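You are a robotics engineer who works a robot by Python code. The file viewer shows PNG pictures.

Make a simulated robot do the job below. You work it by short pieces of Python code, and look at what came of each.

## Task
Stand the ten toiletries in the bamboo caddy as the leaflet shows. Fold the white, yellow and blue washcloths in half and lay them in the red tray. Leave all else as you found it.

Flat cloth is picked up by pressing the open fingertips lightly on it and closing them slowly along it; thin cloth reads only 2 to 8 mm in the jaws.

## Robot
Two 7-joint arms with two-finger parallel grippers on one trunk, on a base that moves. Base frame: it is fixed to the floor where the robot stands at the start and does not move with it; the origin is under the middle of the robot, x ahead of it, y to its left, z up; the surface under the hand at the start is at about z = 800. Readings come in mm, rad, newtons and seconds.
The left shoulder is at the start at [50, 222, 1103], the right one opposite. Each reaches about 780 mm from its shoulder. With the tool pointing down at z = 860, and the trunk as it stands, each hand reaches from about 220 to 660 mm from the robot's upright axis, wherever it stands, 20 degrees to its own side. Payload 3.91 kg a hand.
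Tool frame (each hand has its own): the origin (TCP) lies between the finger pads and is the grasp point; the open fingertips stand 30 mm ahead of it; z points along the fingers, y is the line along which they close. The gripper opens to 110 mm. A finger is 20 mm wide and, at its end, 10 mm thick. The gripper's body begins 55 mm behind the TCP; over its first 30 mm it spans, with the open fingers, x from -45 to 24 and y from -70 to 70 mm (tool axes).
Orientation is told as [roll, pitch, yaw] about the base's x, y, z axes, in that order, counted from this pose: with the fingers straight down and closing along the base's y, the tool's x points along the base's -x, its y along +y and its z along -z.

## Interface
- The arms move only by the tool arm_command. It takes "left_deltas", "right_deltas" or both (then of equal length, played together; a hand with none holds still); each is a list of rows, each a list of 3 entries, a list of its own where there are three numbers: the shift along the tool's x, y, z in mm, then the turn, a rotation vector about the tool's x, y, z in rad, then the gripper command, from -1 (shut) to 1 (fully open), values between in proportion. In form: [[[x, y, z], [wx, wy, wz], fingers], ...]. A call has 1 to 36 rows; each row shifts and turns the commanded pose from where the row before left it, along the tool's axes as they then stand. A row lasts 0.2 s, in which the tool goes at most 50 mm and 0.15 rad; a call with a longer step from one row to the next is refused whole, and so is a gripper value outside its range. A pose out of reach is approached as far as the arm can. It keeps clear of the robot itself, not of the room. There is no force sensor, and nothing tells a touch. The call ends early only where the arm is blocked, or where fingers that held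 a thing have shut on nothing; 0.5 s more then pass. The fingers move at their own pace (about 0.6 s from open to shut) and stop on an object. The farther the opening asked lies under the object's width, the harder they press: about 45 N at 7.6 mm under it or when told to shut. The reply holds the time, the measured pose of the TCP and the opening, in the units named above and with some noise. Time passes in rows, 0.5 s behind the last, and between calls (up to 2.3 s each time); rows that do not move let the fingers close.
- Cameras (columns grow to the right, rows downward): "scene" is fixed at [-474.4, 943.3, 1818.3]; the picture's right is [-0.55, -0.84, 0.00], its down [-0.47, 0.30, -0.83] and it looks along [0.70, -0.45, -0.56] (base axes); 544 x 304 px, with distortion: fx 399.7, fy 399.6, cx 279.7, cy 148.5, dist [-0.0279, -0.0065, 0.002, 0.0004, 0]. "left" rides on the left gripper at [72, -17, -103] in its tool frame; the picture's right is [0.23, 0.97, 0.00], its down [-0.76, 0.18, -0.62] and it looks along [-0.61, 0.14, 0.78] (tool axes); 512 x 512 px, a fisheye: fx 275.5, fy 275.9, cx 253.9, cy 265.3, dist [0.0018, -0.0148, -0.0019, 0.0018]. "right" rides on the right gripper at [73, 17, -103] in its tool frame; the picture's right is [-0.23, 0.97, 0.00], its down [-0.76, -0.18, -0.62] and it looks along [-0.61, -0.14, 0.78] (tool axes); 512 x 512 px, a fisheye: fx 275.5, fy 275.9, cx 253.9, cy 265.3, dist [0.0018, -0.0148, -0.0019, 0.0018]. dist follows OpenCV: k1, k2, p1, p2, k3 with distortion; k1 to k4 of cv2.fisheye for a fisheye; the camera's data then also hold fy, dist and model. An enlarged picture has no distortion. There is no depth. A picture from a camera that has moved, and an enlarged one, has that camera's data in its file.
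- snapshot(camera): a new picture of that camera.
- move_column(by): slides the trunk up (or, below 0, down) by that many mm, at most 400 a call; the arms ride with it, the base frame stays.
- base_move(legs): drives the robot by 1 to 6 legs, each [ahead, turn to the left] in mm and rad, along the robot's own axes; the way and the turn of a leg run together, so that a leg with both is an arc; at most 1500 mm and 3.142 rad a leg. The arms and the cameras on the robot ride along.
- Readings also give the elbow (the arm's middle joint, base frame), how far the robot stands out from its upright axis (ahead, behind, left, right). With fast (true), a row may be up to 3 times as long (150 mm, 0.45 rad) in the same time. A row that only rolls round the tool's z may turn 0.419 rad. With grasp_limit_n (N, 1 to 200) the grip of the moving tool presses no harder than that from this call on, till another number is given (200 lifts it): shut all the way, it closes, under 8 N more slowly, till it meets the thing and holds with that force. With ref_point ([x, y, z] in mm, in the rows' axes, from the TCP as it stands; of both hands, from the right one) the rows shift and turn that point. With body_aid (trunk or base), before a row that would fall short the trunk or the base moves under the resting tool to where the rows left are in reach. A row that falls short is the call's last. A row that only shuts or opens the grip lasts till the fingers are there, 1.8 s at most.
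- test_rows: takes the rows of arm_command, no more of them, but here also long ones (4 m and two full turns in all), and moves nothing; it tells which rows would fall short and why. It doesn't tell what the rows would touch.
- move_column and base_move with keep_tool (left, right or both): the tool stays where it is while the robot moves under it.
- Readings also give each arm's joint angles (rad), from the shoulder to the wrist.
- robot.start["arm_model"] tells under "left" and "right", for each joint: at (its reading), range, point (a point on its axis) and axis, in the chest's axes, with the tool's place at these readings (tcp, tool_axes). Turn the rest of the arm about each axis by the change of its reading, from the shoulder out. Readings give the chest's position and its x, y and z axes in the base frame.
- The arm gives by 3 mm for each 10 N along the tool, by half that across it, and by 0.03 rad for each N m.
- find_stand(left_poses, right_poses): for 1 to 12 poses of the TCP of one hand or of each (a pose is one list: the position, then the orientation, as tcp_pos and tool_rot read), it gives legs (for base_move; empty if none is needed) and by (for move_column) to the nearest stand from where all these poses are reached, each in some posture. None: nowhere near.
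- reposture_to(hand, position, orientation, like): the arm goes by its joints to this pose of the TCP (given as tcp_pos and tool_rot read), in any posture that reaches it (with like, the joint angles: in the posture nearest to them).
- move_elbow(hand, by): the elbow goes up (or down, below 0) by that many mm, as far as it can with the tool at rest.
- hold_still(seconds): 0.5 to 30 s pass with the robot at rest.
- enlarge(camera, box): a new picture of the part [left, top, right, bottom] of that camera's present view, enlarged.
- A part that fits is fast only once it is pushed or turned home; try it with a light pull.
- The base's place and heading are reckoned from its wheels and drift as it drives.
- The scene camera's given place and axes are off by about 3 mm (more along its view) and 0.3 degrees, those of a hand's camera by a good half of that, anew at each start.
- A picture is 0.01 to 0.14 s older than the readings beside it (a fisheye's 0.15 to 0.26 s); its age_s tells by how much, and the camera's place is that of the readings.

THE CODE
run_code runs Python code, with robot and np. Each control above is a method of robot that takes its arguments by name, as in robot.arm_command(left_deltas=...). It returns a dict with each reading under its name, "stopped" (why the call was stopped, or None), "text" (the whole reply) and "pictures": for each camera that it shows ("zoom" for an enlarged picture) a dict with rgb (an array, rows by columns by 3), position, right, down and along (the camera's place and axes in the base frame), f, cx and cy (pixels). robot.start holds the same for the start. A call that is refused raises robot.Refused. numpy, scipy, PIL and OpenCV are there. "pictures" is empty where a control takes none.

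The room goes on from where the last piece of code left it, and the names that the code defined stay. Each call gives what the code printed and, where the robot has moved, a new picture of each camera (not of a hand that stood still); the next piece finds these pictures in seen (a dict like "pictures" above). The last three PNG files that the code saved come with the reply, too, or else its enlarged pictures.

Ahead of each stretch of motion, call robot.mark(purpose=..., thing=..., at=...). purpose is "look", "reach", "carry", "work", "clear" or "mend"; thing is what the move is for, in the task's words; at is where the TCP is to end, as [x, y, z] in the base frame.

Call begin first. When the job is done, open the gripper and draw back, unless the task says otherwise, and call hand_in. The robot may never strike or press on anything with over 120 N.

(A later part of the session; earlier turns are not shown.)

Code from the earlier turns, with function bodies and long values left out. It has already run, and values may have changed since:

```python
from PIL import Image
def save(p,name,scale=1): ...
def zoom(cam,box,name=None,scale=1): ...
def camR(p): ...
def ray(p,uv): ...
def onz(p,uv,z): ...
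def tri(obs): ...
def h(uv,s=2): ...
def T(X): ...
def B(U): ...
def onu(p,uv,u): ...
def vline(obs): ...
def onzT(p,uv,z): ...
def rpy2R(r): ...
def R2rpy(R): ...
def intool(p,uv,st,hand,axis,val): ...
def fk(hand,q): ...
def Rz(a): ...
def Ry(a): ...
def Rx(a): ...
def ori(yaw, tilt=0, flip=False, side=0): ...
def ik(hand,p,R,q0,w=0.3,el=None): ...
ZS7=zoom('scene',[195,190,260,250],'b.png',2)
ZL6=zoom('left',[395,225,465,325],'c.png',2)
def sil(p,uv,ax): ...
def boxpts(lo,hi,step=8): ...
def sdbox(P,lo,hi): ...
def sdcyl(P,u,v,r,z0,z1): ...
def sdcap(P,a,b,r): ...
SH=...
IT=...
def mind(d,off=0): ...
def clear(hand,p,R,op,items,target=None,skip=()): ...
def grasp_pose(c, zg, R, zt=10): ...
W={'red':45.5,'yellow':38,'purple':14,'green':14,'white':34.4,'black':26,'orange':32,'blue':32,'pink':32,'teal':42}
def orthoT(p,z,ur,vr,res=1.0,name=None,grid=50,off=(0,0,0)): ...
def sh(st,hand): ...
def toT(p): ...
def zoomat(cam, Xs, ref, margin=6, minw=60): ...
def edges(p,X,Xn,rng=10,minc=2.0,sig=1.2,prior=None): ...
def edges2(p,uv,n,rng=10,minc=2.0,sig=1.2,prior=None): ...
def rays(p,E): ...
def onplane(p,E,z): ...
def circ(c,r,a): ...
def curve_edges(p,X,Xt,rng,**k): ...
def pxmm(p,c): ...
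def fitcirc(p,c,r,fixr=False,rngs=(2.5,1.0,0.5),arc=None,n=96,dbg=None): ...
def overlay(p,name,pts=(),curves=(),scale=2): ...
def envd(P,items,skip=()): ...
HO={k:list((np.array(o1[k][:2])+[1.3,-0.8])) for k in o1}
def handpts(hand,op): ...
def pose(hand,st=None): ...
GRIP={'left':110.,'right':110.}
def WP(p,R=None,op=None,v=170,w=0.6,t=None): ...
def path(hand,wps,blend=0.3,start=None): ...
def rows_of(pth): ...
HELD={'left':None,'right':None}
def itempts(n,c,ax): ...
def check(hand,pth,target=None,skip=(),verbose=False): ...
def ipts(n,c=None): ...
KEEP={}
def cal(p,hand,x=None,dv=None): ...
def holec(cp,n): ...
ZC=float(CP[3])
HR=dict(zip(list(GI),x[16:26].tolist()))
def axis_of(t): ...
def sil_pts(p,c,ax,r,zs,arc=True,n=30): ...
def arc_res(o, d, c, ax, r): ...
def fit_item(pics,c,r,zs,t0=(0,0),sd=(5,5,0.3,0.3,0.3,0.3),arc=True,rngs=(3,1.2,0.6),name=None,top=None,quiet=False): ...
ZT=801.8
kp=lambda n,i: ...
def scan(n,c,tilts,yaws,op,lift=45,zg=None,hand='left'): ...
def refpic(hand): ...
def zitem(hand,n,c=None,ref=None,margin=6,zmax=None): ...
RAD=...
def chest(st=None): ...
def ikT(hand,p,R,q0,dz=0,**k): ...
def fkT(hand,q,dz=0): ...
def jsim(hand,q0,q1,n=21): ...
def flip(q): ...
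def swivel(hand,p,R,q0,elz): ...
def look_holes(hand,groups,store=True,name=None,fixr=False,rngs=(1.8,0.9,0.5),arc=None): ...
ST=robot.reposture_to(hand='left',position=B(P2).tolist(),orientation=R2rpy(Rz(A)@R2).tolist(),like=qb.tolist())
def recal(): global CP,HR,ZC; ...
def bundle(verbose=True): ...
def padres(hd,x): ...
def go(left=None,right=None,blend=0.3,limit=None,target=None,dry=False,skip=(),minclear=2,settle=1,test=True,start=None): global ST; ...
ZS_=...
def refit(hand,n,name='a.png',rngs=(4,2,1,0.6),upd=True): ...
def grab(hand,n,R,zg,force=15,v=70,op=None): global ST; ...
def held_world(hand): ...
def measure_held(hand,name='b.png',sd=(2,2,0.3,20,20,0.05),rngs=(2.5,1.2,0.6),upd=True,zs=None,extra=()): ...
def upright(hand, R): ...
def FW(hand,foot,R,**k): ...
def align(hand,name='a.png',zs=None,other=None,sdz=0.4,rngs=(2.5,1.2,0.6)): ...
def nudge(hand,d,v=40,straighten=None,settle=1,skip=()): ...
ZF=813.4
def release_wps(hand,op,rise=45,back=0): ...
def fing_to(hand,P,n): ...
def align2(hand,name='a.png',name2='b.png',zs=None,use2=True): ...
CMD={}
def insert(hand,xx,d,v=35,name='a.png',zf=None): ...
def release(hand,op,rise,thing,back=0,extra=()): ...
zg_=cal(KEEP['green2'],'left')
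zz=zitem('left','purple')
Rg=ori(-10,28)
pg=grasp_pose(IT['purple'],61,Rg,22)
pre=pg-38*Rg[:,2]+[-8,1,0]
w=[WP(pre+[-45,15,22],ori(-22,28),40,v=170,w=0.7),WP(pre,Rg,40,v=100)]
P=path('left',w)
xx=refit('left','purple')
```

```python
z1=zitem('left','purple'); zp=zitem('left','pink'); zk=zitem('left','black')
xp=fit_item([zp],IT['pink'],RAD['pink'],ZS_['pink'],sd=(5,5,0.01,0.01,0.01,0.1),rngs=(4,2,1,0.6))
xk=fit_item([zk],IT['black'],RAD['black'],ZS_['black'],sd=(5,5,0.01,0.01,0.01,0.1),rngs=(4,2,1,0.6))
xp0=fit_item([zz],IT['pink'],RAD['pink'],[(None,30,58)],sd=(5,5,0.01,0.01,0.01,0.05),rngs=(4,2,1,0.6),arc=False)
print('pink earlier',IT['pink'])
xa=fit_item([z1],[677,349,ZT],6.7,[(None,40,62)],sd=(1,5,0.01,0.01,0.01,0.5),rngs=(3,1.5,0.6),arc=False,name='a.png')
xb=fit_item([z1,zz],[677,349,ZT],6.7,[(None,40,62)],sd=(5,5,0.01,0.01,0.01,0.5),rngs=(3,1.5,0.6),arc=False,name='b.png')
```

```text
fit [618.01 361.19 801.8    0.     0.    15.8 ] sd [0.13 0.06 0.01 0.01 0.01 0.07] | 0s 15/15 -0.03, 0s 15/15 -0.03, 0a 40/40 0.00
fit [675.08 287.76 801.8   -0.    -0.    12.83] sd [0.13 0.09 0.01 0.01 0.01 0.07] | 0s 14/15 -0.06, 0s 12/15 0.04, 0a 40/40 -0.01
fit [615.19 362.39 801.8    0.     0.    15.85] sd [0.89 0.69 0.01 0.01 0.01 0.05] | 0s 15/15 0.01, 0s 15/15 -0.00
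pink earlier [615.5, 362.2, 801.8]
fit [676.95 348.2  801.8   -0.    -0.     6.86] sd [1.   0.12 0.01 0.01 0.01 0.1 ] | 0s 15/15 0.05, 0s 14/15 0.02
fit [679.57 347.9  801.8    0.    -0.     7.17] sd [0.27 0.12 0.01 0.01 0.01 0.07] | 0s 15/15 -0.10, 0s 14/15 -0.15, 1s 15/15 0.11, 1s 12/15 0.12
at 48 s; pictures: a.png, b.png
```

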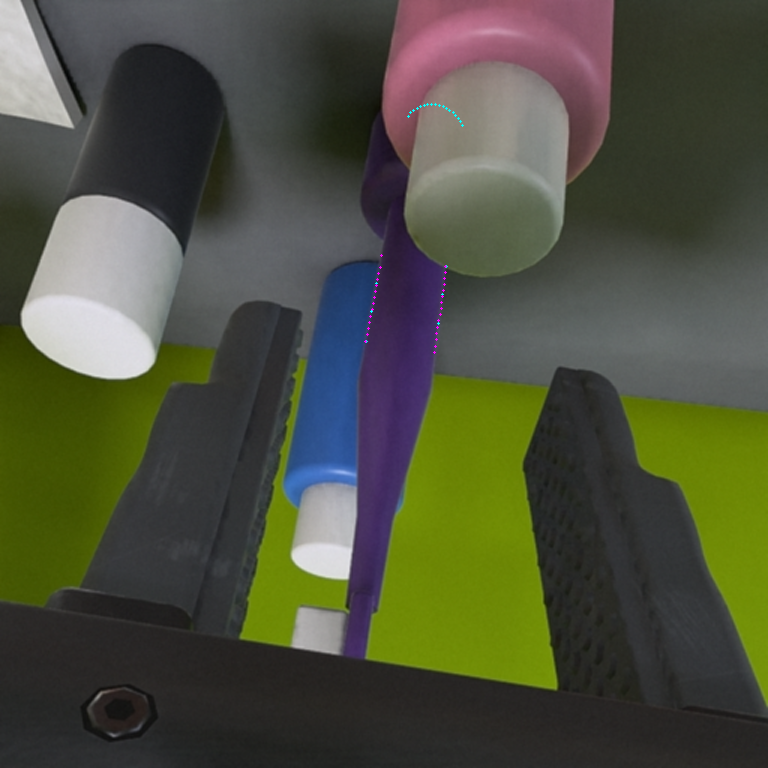

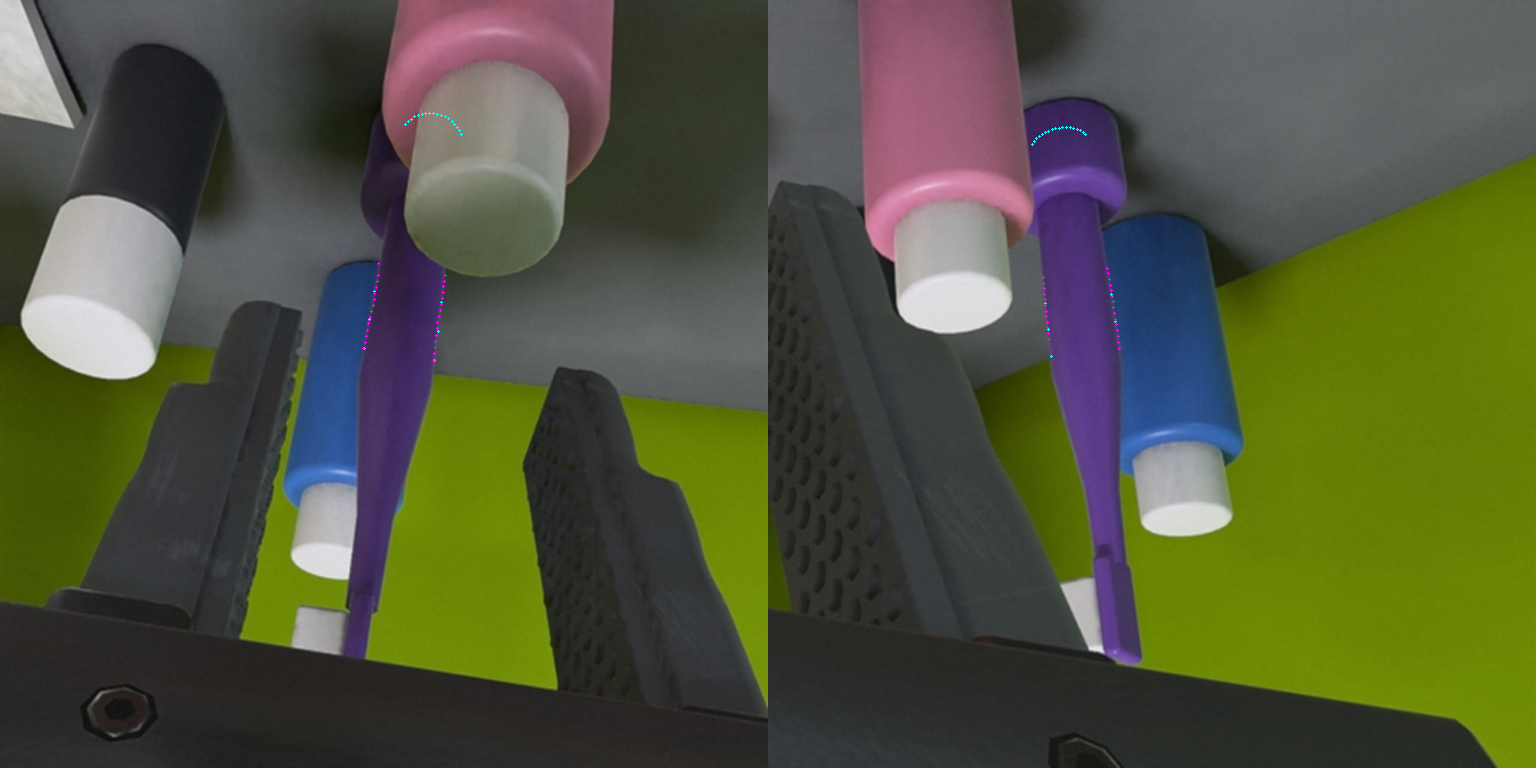

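```python
IT['purple']=[679.3,348.0,ZT]; IT['pink']=[617.2,361.8,ZT]; IT['black']=[674.8,288,ZT]
grab('left','purple',Rg,(61,22),force=22,v=65)
W['purple']=ST['left_opening']
ZSB=[(None,5,16),(6.6,30,48)]
xx=measure_held('left',zs=ZSB,upd=False,name='a.png')
```

```text
clear [(6.8, 'body-purple', 5), (11.1, 'body-purple', 4), (17.8, 'fing-black', 3)] target 12.102523631922768
None t 50.8 err [-0.53 -0.05 -0.22] rot err [-0.56 -3.26  5.92] open 13.8 foot in tool [28.33  0.08 75.81] q [1.653, 0.522, -1.866, 1.508, 1.246, -1.007, 0.97]
fit [679.22 348.   801.83  -7.04 -11.54  13.9 ] sd [ 0.37  0.13  0.29 18.95  4.85  0.05] | 0s 7/12 0.09, 0s 15/15 0.02, 0s 7/15 0.05, 0s 10/15 0.03, 0a 16/28 -0.09
purple foot [679.22 348.   801.83] change [-0.08  0.    0.03] tilt mrad [ -7.04 -11.54]
at 51 s; pictures: scene, left, a.png
```

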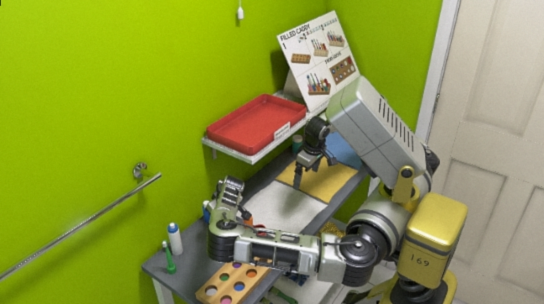

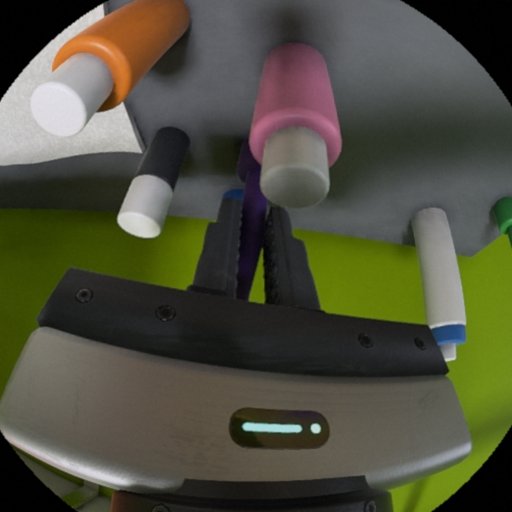

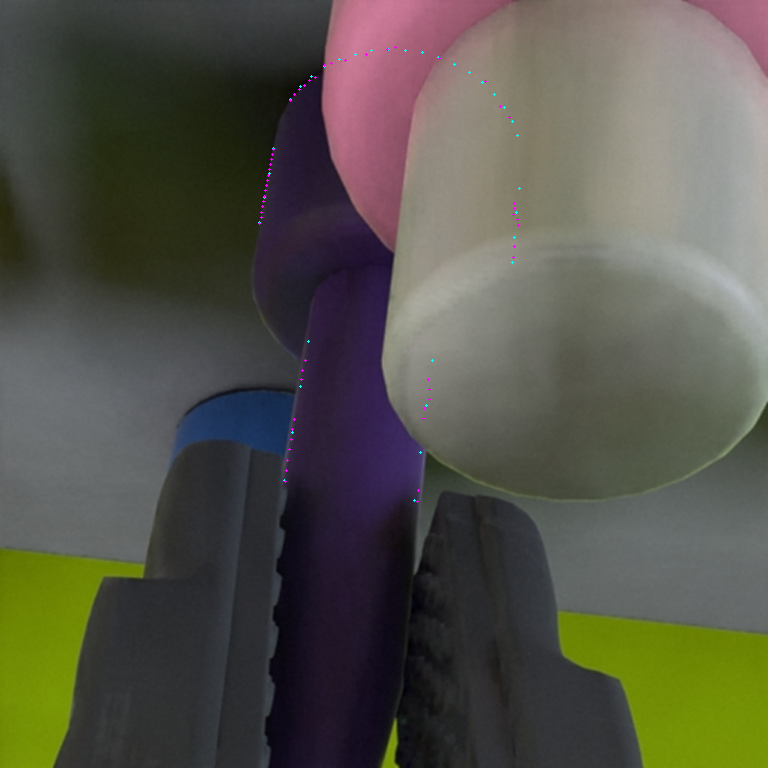

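```python
n,c,a=held_world('left'); Rp=ori(-95,28); hv=np.array(HO['purple']+[ZC+4.5])+[-0.5,0,0]
wps=[FW('left',c+[0,4,22],Rg,v=90),FW('left',[662,420,850],ori(-28,28),v=150,w=0.7),FW('left',hv+[25,10,24],ori(-88,28),v=170,w=0.75),FW('left',hv+[0,0,14],Rp,v=90),FW('left',hv,Rp,v=50)]
robot.mark(purpose="carry",thing="purple toothbrush",at=B(wps[-1]['p']-[0,0,18]).tolist())
_=go(left=wps)
xx,hh=align2('left',zs=ZSB)
```

```text
left rows 17 clear [(19.6, 'body-yellow', 0), (24.4, 'body-yellow', 1), (25.1, 'item-yellow', 15)]
left t 54.4 at [513.  457.9 912.7] err [0.83 0.6  0.61] rot err [ 0.68 -3.6  -4.66] open 13.8 q [1.616, 1.124, -1.702, 1.805, 1.997, -1.218, -1.073] elbow [ 286.82  713.51 1107.  ]
fit [511.46 447.12 832.35  -7.24  -0.55  13.85] sd [0.1  0.34 0.38 4.8  7.92 0.05] | 0s 14/15 -0.12, 0s 15/15 -0.20, 0s 1/10 0.35, 0s 10/12 0.11, 0a 40/40 0.01
foot [511.46 447.12 832.35] (kin [512.37 447.15 832.49] ) tilt [-7.24 -0.55] hole [511.28 447.38 827.39] (model [511.8  446.5  827.39] ) med 0.05 n 96 => shift [-0.18  0.26]
view dir [-0.04  1.  ] along 0.2665126392993267 lateral 0.170108417799844
fit [510.63 443.24 832.31  -2.71   0.74  13.9 ] sd [0.23 0.5  0.39 5.06 7.52 0.06] | 0s 15/15 -0.04, 0s 3/7 0.21, 0s 8/12 0.20, 0s 11/15 0.07, 0a 25/27 -0.00
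other cam shift [0.34 2.63] n 60 stereo [-0.22  1.31]
at 54 s; pictures: scene, left, a.png, b.png
```

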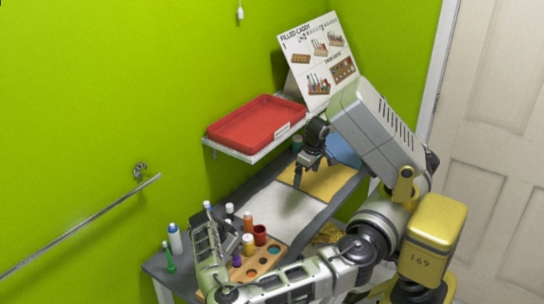

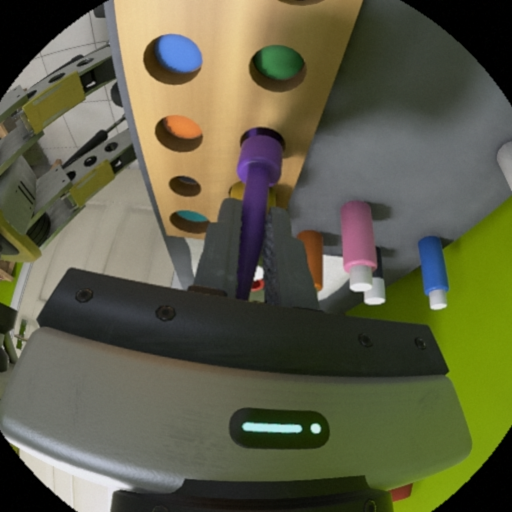

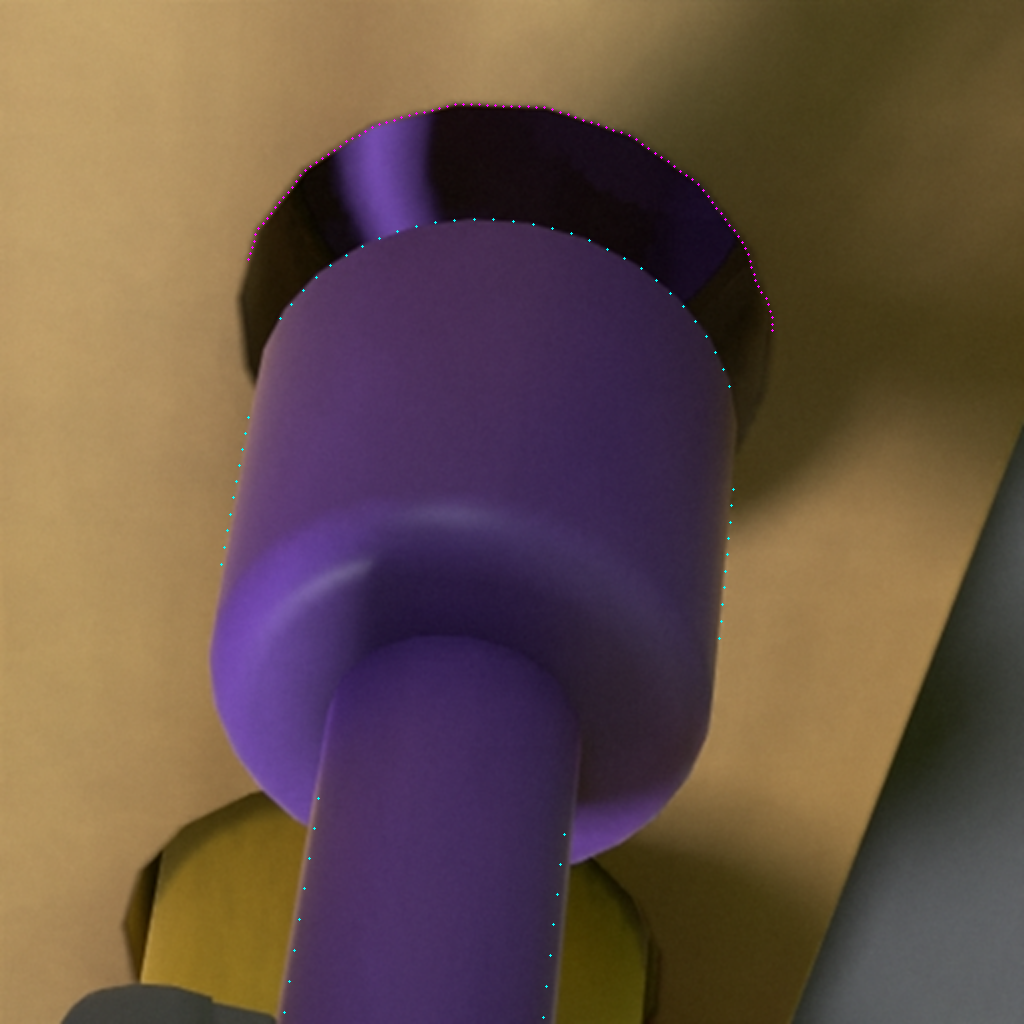

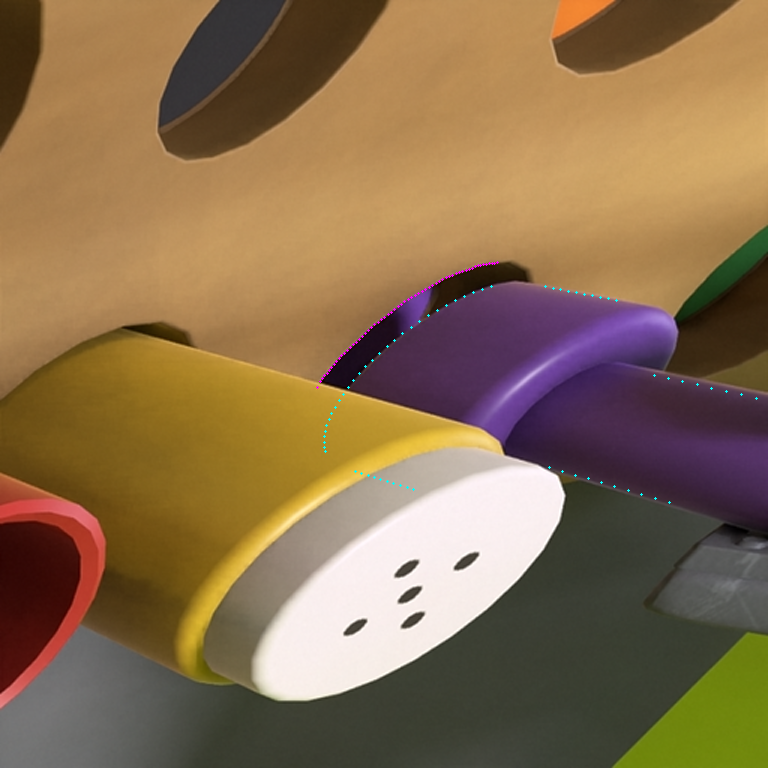

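```python
_=nudge('left',[-0.2,1.2,-2.3],v=15)
xx,hh=align2('left',zs=ZSB)
```

```text
left rows 4 clear [(25.8, 'item-yellow', 0), (26.1, 'item-yellow', 1), (26.6, 'item-yellow', 2)]
left t 55.3 at [512.66 458.68 910.5 ] err [-0.13 -0.42  0.1 ] rot err [-0.  0. -0.] open 13.8 q [1.613, 1.126, -1.703, 1.805, 1.993, -1.215, -1.075] elbow [ 285.89  713.88 1106.  ]
fit [511.   447.96 830.15  -7.25  -0.55  13.85] sd [0.1  0.34 0.37 4.76 7.92 0.05] | 0s 14/15 -0.11, 0s 15/15 -0.19, 0s 1/10 0.33, 0s 9/12 0.10, 0a 40/40 0.01
foot [511.   447.96 830.15] (kin [512.03 447.93 830.29] ) tilt [-7.25 -0.55] hole [510.7  447.17 827.39] (model [511.8  446.5  827.39] ) med 0.06 n 96 => shift [-0.3  -0.79]
view dir [-0.04  1.  ] along -0.7745600963364113 lateral 0.32704320317084296
fit [510.66 444.15 830.1   -2.65   0.85  13.89] sd [0.23 0.5  0.39 5.02 7.52 0.06] | 0s 15/15 -0.07, 0s 2/9 0.09, 0s 9/13 0.18, 0s 12/15 0.08, 0a 27/28 0.01
other cam shift [0.17 1.5 ] n 60 stereo [-0.34  0.3 ]
at 55 s; pictures: scene, a.png, b.png
```

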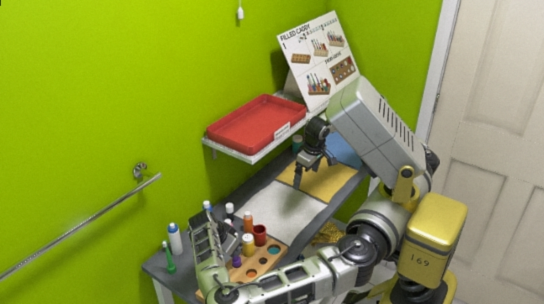

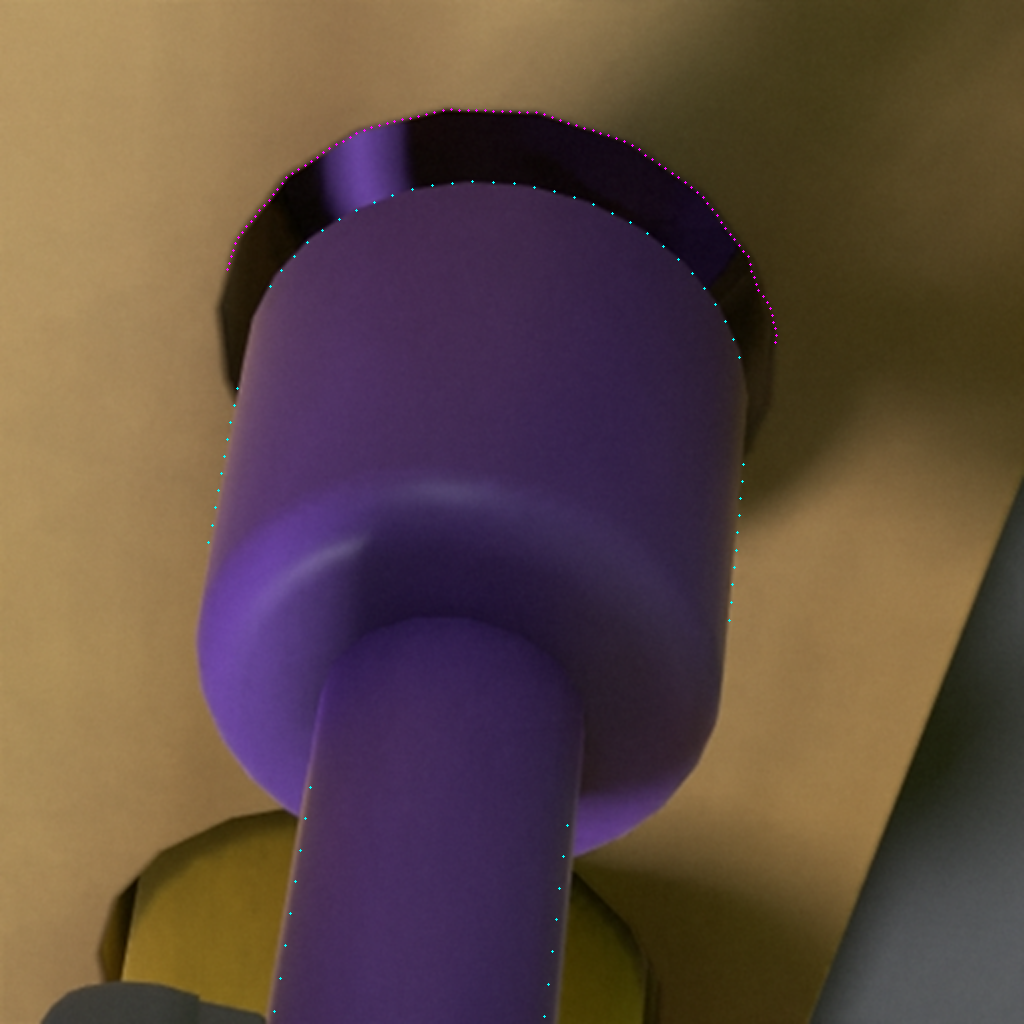

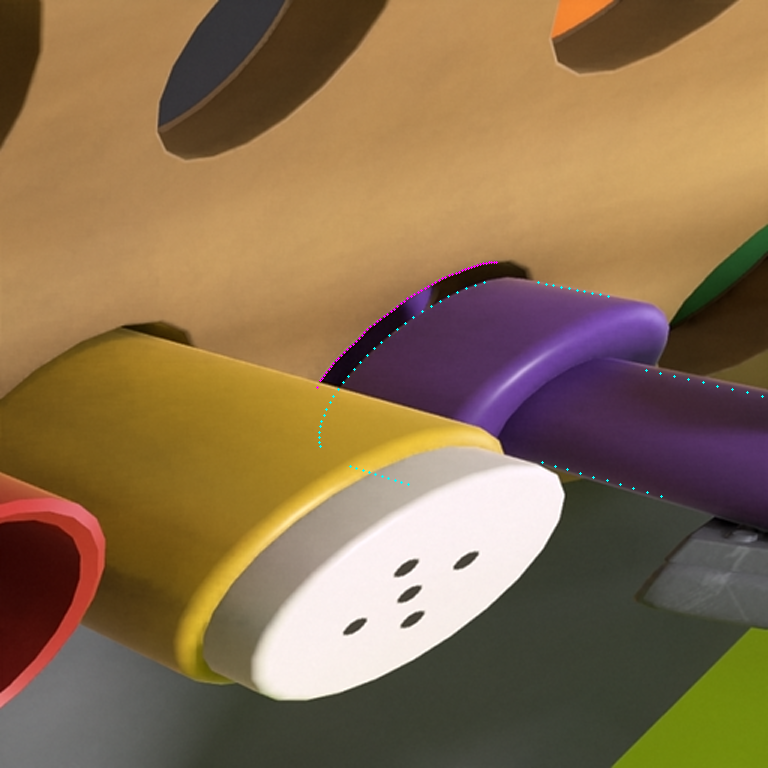

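```python
insert('left',xx,(-0.3,0.25),zf=813.7)
```

```text
left rows 5 clear [(26.5, 'item-yellow', 0), (26.7, 'item-yellow', 1), (26.8, 'item-yellow', 2)]
left t 56.4 at [512.55 458.94 893.9 ] err [ 0.19  0.01 -0.15] rot err [0.16 1.76 1.06] open 13.8 q [1.574, 1.122, -1.712, 1.799, 1.976, -1.18, -1.093] elbow [ 286.82  713.51 1100.  ]
at 56 s; pictures: scene, left, a.png
```

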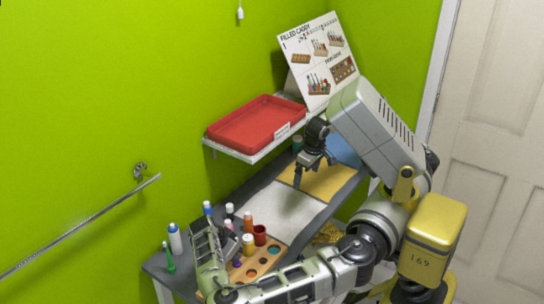

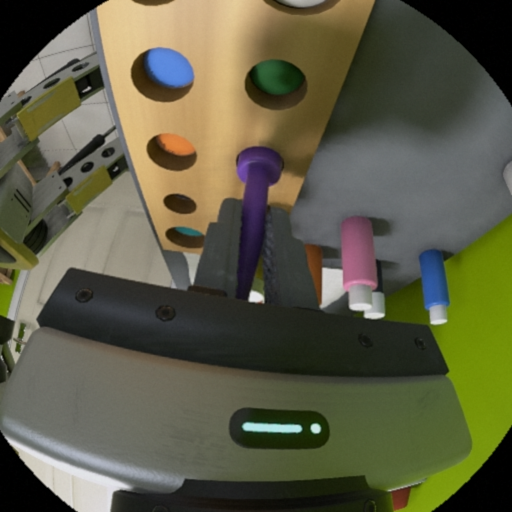

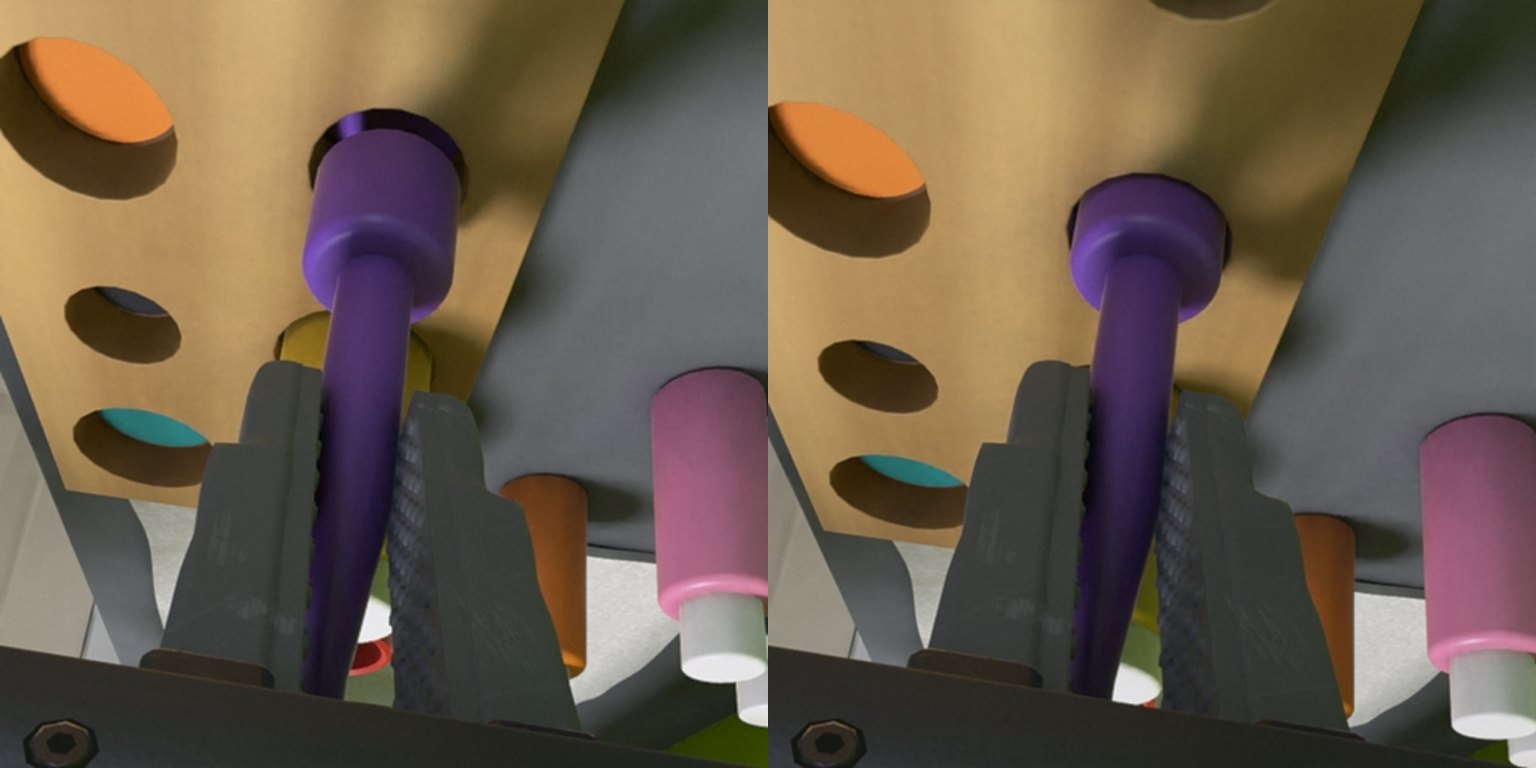

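```python
for k in ('green3',):
    xx=fit_item([KEEP[k]],IT['green'],RAD['green'],ZS_['green'],sd=(5,5,0.01,0.01,0.01,0.1),rngs=(3,1.5,0.6)); IT['green']=[xx[0],xx[1],ZT]
xx=fit_item([KEEP['white3']],IT['white'],RAD['white'],ZS_['white'],sd=(5,5,0.01,0.01,0.01,0.1),rngs=(3,1.5,0.6)); IT['white']=[xx[0],xx[1],ZT]
IT['purple']=HO['purple']+[ZF]
scan('green',IT['green'],(24,28,32),(-85,-75,-66,-55),36,lift=40,zg=(61,22))
scan('green',HO['green']+[ZF],(24,28,32),(-20,-10,-2,5),34,lift=0,zg=(61,22))
p,R=pose('left')
release('left',38,0,"purple toothbrush",back=25,extra=[WP(p-25*R[:,2]+[3,45,8],R,38,v=150)])
Rg=ori(-70,28); pg=grasp_pose(IT['green'],61,Rg,22); pre=pg-36*Rg[:,2]+[-4,10,-3]
robot.mark(purpose="reach",thing="green toothbrush",at=B(pg).tolist())
w=[WP(pre+[-40,18,5],Rg,40,v=190,w=0.7),WP(pre,Rg,40,v=100)]
P=path('left',w); print(fing_to('left',P,'green'))
_=go(left=w)
xx=refit('left','green')
```

```text
fit [676.47 566.86 801.8    0.     0.    13.8 ] sd [0.15 0.07 0.01 0.01 0.01 0.07] | 0s 15/15 -0.07, 0s 15/15 -0.15, 0s 8/14 -0.14, 0s 13/15 -0.11, 0a 37/40 -0.02
fit [720.38 501.72 801.8    0.     0.    16.84] sd [0.36 0.14 0.01 0.01 0.01 0.07] | 0s 12/12 -0.04, 0s 14/15 -0.04, 0a 7/15 0.06
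green 24 -85:-2wrai -75:4bgre -66:4bgre -55:4bgre
green 28 -85:3wrai -75:7bgre -66:7bgre -55:7bgre
green 32 -85:8wrai -75:12bgre -66:12bgre -55:12bgre
green 24 -20:4bgre -10:4bgre -2:4bgre 5:3bpur
green 28 -20:7bgre -10:7bgre -2:7bgre 5:3bpur
green 32 -20:12bgre -10:12bgre -2:12bgre 5:7bpur
fingers to item [-0.8, 4.3, 9.4, 11.4, 12.3, 30.0, 42.0]
left rows 6 clear [(8.9, 'body-purple', 0), (8.9, 'body-purple', 1), (8.9, 'body-purple', 2)]
left t 58.5 at [516.83 515.81 924.5 ] err [0.24 0.12 0.55] rot err [4.3  3.15 0.12] open 37.8 q [1.609, 1.211, -1.653, 1.707, 2.035, -1.342, -1.223] elbow [ 263.41  725.01 1106.  ]
[116.6, 107.6, 85.5, 57.8, 38.3, 32.1, 24.0, 17.3, 17.4]
left rows 9 clear [(17.3, 'fing-green', 7), (17.4, 'fing-green', 8), (17.4, 'fing-green', 9)]
left t 60.5 at [662.37 602.66 909.7 ] err [-0.78  0.21 -1.31] rot err [-4.62  3.01  0.77] open 40.8 q [1.567, 0.876, -1.676, 0.878, 2.112, -1.335, -1.292] elbow [ 345.35  668.63 1100.  ]
fit [676.14 569.49 801.8   -0.    -0.    13.73] sd [0.1  0.15 0.01 0.01 0.01 0.09] | 0s 5/15 -0.33, 0s 15/15 -0.23, 0s 14/15 -0.18, 0s 15/15 -0.14, 0a 26/40 0.02
green moved [-0.33  2.63]
at 61 s; pictures: scene, left, a.png
```

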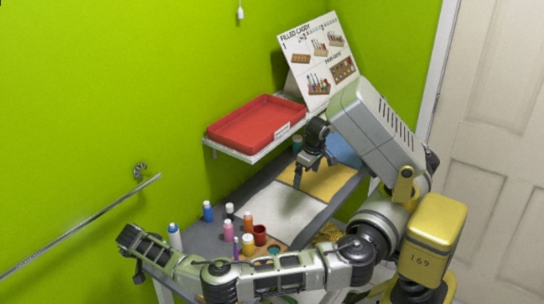

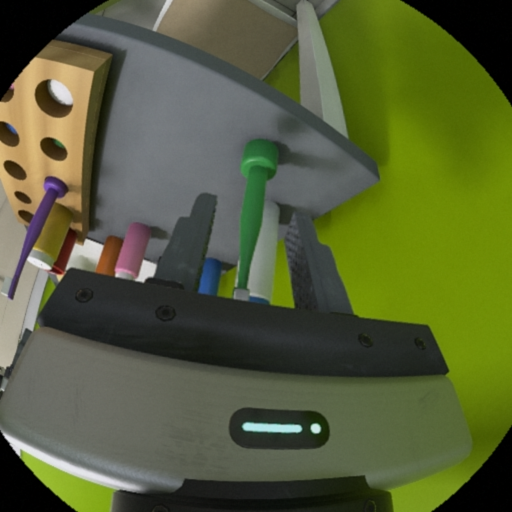

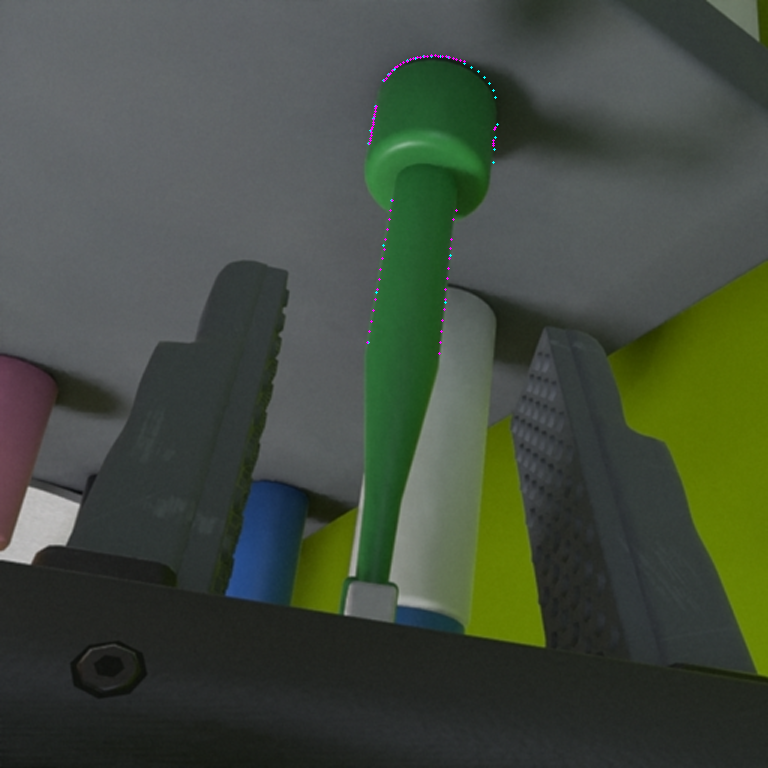

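```python
IT['green']=[676.5,568.4,ZT]; Rg=ori(-70,31)
grab('left','green',Rg,(62,22.5),force=22,v=65)
W['green']=ST['left_opening']
n,c,a=held_world('left'); Rp=ori(-6,31); hv=np.array(HO['green']+[ZC+4.0])+[0,0,0]
wps=[FW('left',c+[-8,0,28],Rg,v=100),FW('left',[600,550,850],ori(-40,31),v=150,w=0.75),FW('left',hv+[12,18,20],Rp,v=150,w=0.75),FW('left',hv+[0,0,12],Rp,v=90),FW('left',hv,Rp,v=50)]
robot.mark(purpose="carry",thing="green toothbrush",at=B(wps[-1]['p']-[0,0,18]).tolist())
_=go(left=wps)
xx,hh=align2('left',zs=ZSB)
```

```text
clear [(11.0, 'body-green', 5), (14.1, 'body-green', 4), (22.4, 'body-green', 3)] target 12.226219447423738
None t 63.6 err [0.5  0.16 0.41] rot err [2.87 1.05 1.12] open 13.8 foot in tool [31.93 -0.54 76.09] q [1.492, 0.833, -1.642, 0.859, 2.138, -1.264, -1.306]
left rows 14 clear [(27.5, 'body-purple', 13), (27.5, 'body-purple', 14), (28.8, 'fing-purple', 12)]
left t 66.6 at [500.55 506.58 912.1 ] err [-0.03  0.34 -0.99] rot err [ 1.6  -1.18 -1.86] open 13.8 q [1.681, 1.351, -1.801, 2.307, 1.059, -1.131, 0.981] elbow [ 223.47  740.94 1107.  ]
fit [512.65 504.99 830.35  -1.11  -3.58  13.86] sd [0.35 0.1  0.37 7.91 5.79 0.05] | 0s 15/15 -0.07, 0s 15/15 -0.17, 0s 1/9 0.27, 0s 8/11 0.30, 0a 40/40 0.02
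foot [512.65 504.99 830.35] (kin [512.1  504.95 830.41] ) tilt [-1.11 -3.58] hole [512.26 503.85 827.39] (model [512.03 504.5  827.39] ) med 0.06 n 96 => shift [-0.39 -1.14]
view dir [-1.   -0.01] along 0.39901678259460505 lateral 1.1379650279524016
fit [511.08 503.24 830.28   0.41   0.21  13.89] sd [0.27 0.6  0.39 7.78 7.95 0.06] | 0s 15/15 -0.04, 0a 17/27 0.05
other cam shift [0.04 0.56] n 72 stereo [-0.58 -1.14]
at 67 s; pictures: scene, left, a.png, b.png
```

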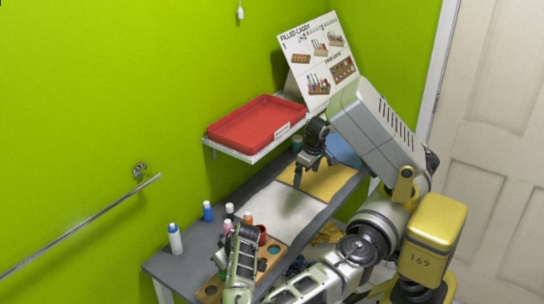

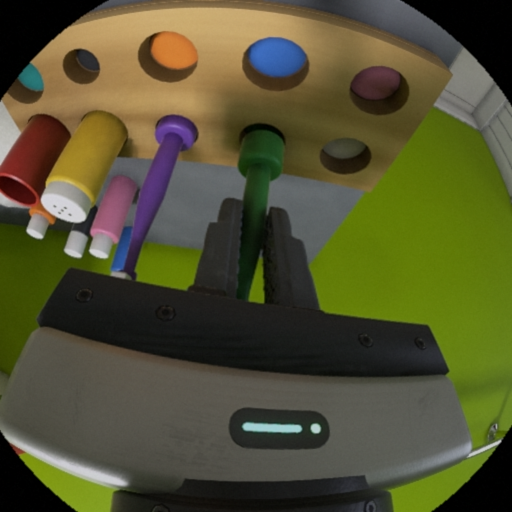

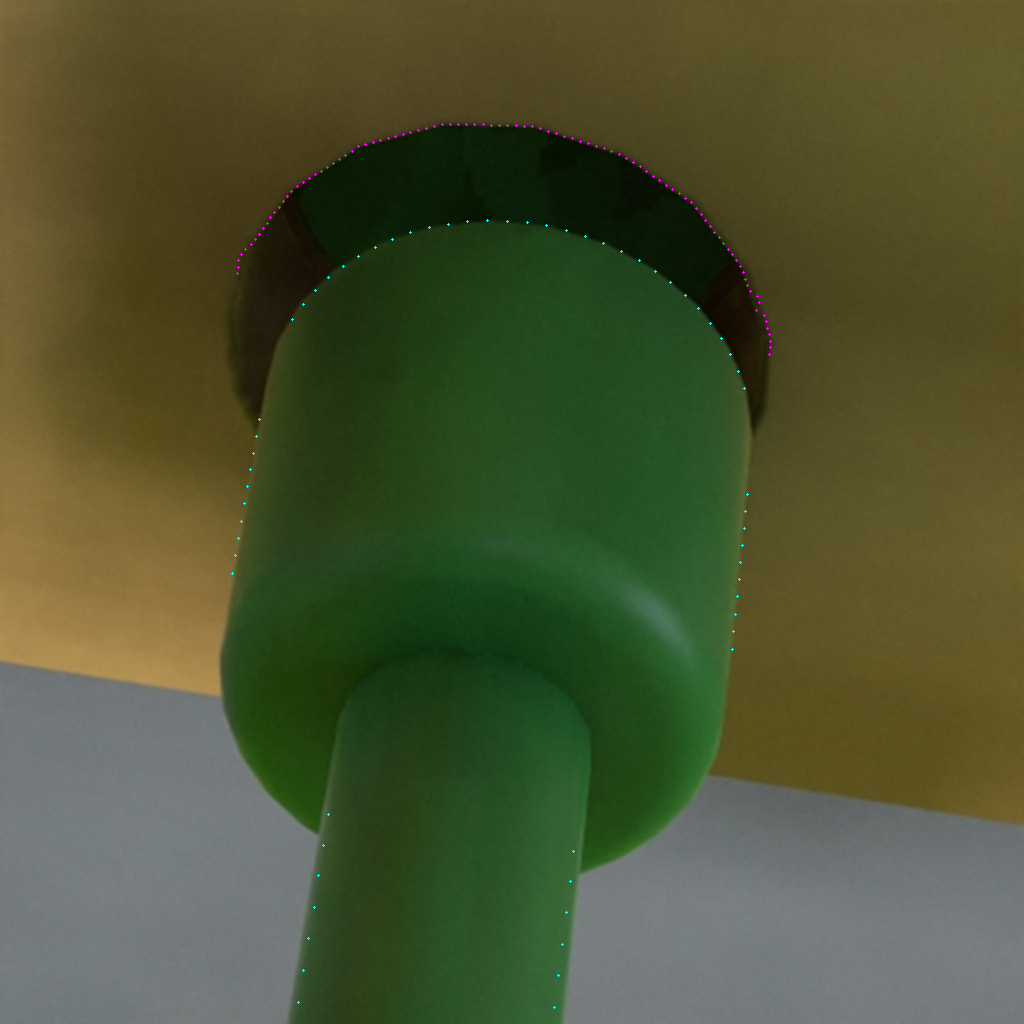

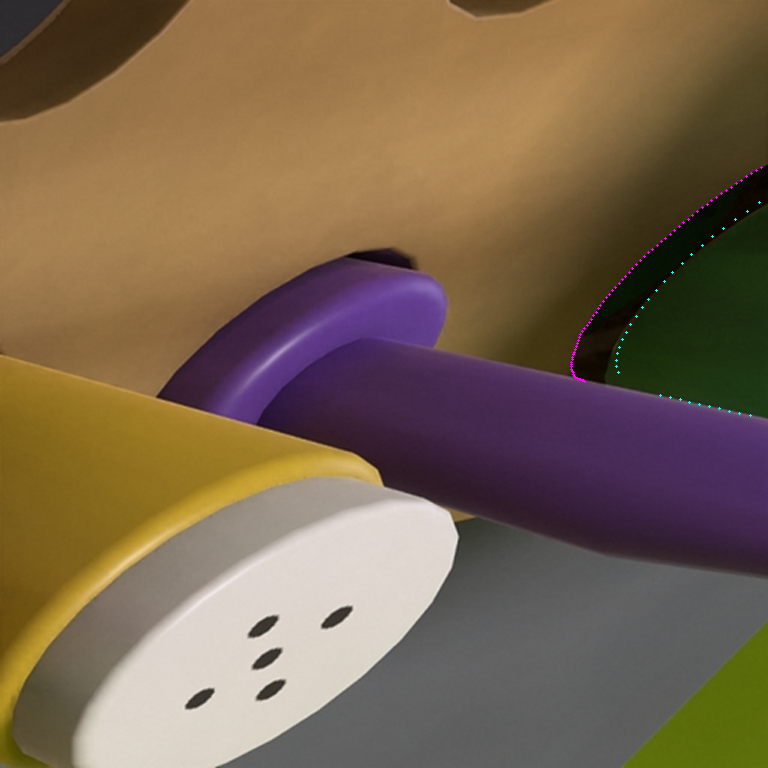

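```python
_=nudge('left',[-1.4,-1.1,-0.6],v=12)
def align2(hand,name='a.png',name2='b.png',zs=None,use2=True,box2=None,zs2=None):
    xx,hh,z=align(hand,name,zs); sh1=hh[:2]-xx[:2]; oh='right' if hand=='left' else 'left'; n=HELD[hand][0]
    def geo(z):
        d=z['position'][:2]-hh[:2]; D=np.linalg.norm(d); d=d/D; return d,np.array([-d[1],d[0]]),(D-RAD[n])/(z['position'][2]-hh[2])
    d1,l1,t1=geo(z); print('view dir',d1,'along',sh1@d1,'lateral',sh1@l1,'tan',t1,'| with d=0.9:',sh1+0.9*t1*d1)
    out=sh1+0.9*t1*d1
    if use2:
        P=itempts(*held_world(hand)); P=P[P[:,2]<xx[2]+45]
        zr=cal(toT(zoom(oh,box2)) if box2 else zoomat(oh,np.vstack([P,circ(hh,HR[n]+3,np.linspace(0,6.28,12))]),refpic(oh)),oh)
        zq=zs2 or zs or [(None,5,30)]
        x2=fit_item([zr],xx[:3],RAD[n],zq,sd=(3,3,0.05,8,8,0.06))
        d2,l2,t2=geo(zr); a0=np.arctan2(d2[1],d2[0]); h2=fitcirc(zr,hh,HR[n],True,(3,1.2,0.6),arc=(a0-1.35,a0+1.35))
        overlay(zr,name2,[h2[3]],[X for _,_,X,_ in sil_pts(zr,x2[:3],axis_of(x2[3:5]),x2[5],zq,True,20)],scale=2)
        sh2=h2[0][:2]-x2[:2]
        M=np.array([[*l1,0],[*d1,-t1],[*l2,0],[*d2,-t2],[0,0,1]]); b=np.array([sh1@l1,sh1@d1,sh2@l2,sh2@d2,0.8]); wt=1/np.array([0.1,0.2,0.25,0.4,0.6])
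        s=np.linalg.lstsq(M*wt[:,None],b*wt,rcond=None)[0]; print('other cam',sh2,'n',len(h2[3]),'joint shift,delta',s,'res',M@s-b); out=s[:2]
    return xx,hh,out
xx,hh,sft=align2('left',zs=ZSB,box2=[440,70,512,200],zs2=[(None,5,16)])
```

```text
left rows 4 clear [(26.8, 'body-purple', 0), (26.8, 'body-purple', 1), (26.9, 'body-purple', 2)]
left t 67.5 at [498.96 505.28 911.9 ] err [-0.2 -0.2  0.4] rot err [-0.21 -1.99 -0.  ] open 13.8 q [1.696, 1.349, -1.829, 2.314, 1.049, -1.124, 0.993] elbow [ 224.4   740.57 1110.  ]
fit [511.2  503.66 830.16  -3.07  -3.58  13.86] sd [0.35 0.1  0.37 7.91 5.73 0.05] | 0s 15/15 -0.08, 0s 15/15 -0.19, 0s 1/9 0.23, 0s 10/11 0.30, 0a 40/40 0.02
foot [511.2  503.66 830.16] (kin [510.66 503.63 830.23] ) tilt [-3.07 -3.58] hole [511.64 503.   827.39] (model [512.03 504.5  827.39] ) med 0.06 n 96 => shift [ 0.44 -0.66]
view dir [-1.   -0.01] along -0.431550003307224 lateral 0.6626266351358492 tan 0.8445354838534 | with d=0.9: [-0.32 -0.67]
fit [510.42 501.93 830.16   0.92  -1.11  13.86] sd [0.17 0.26 0.05 7.83 7.95 0.06] | 0s 0/15 9.00, 0s 15/15 -0.14, 0a 19/40 0.02
other cam [0.71 1.87] n 93 joint shift,delta [-0.5  -0.64  1.4 ] res [-0.03 -0.24 -0.29  0.74  0.6 ]
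at 68 s; pictures: scene, a.png, b.png
```

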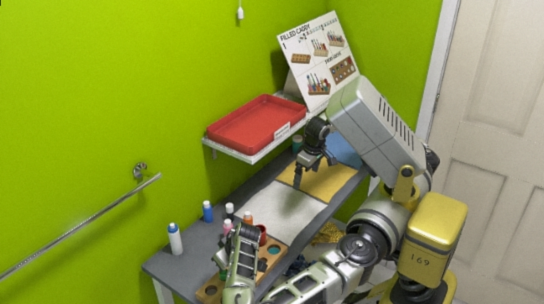

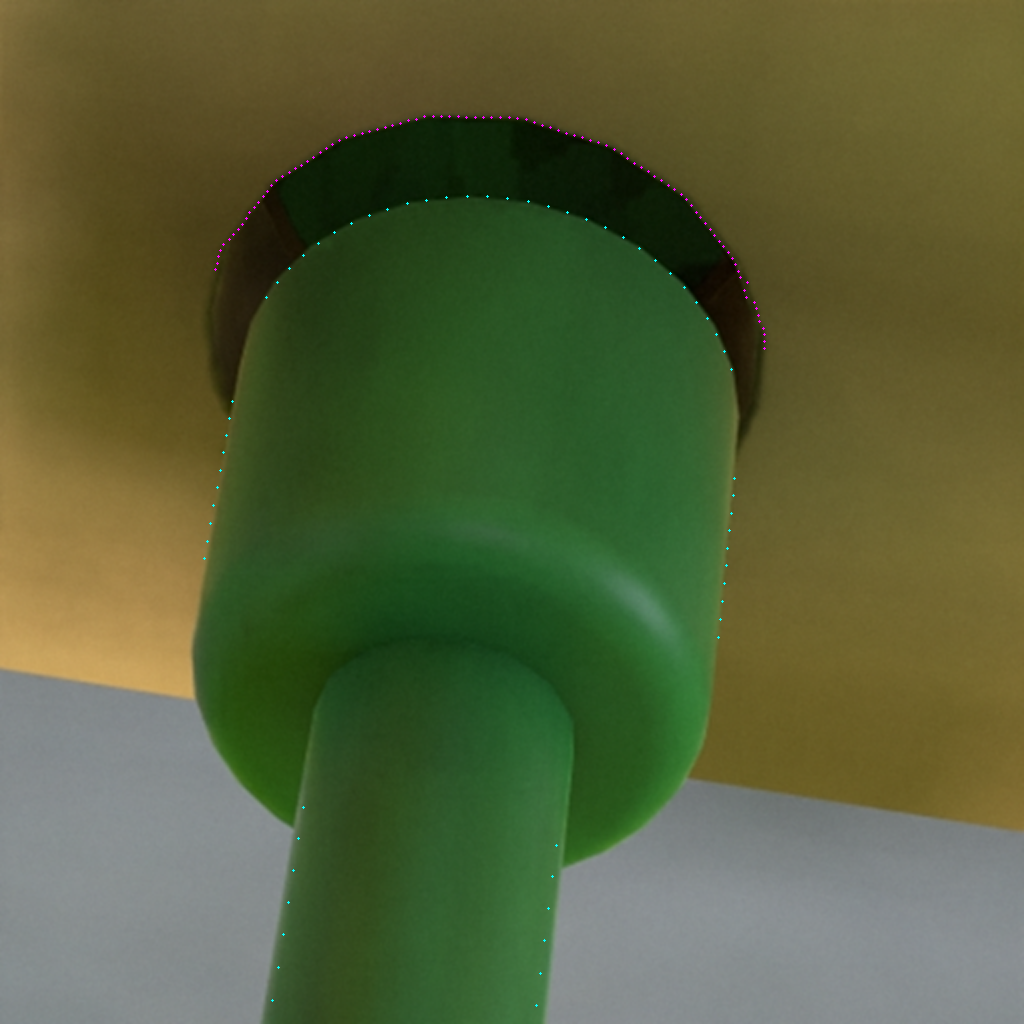

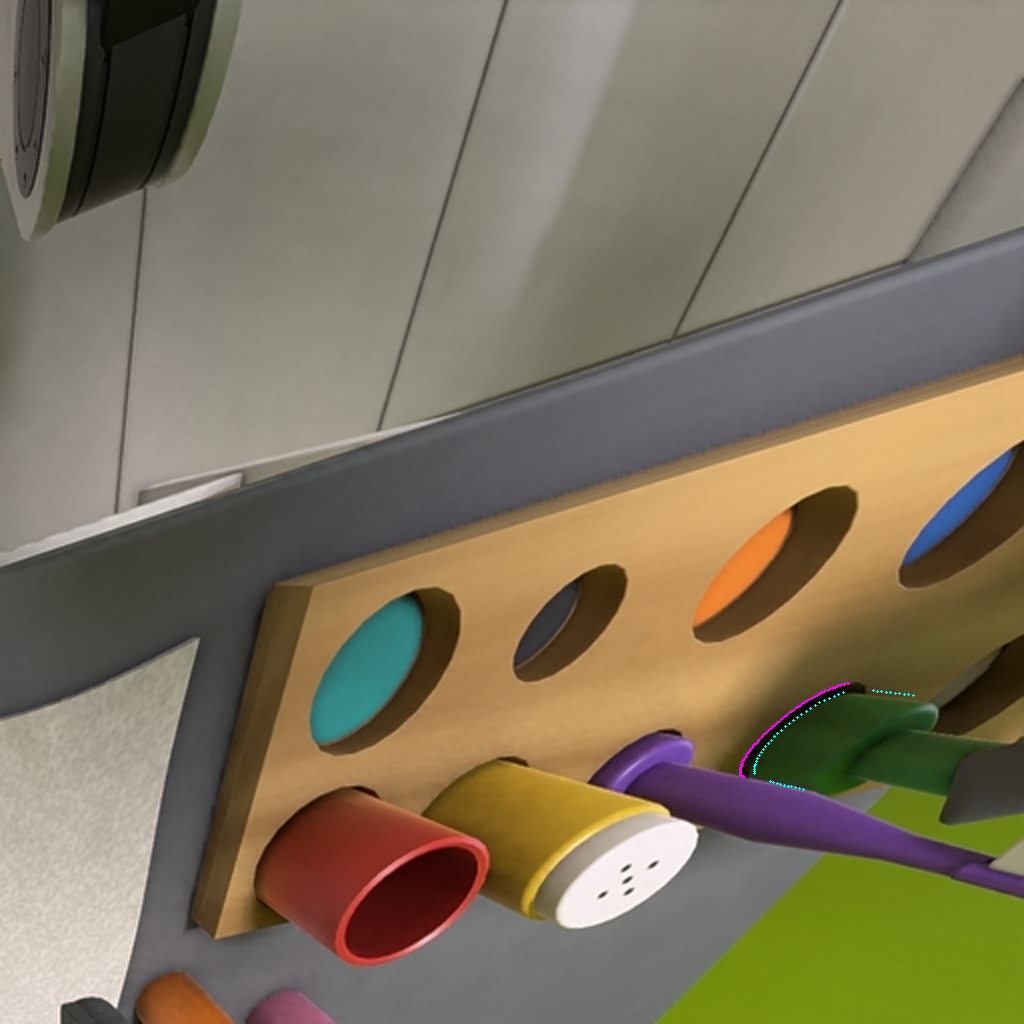

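```python
insert('left',xx,(-0.55,-0.65),zf=814.0,v=30)
```

```text
left rows 6 clear [(18.9, 'body-purple', 5), (18.9, 'body-purple', 6), (19.5, 'body-purple', 4)]
left t 68.8 at [498.29 504.68 895.5 ] err [-0.12  0.06 -0.24] rot err [-0.  0.  0.] open 13.8 q [1.653, 1.342, -1.848, 2.307, 0.99, -1.091, 1.021] elbow [ 226.26  739.83 1106.  ]
at 69 s; pictures: scene, left, a.png
```

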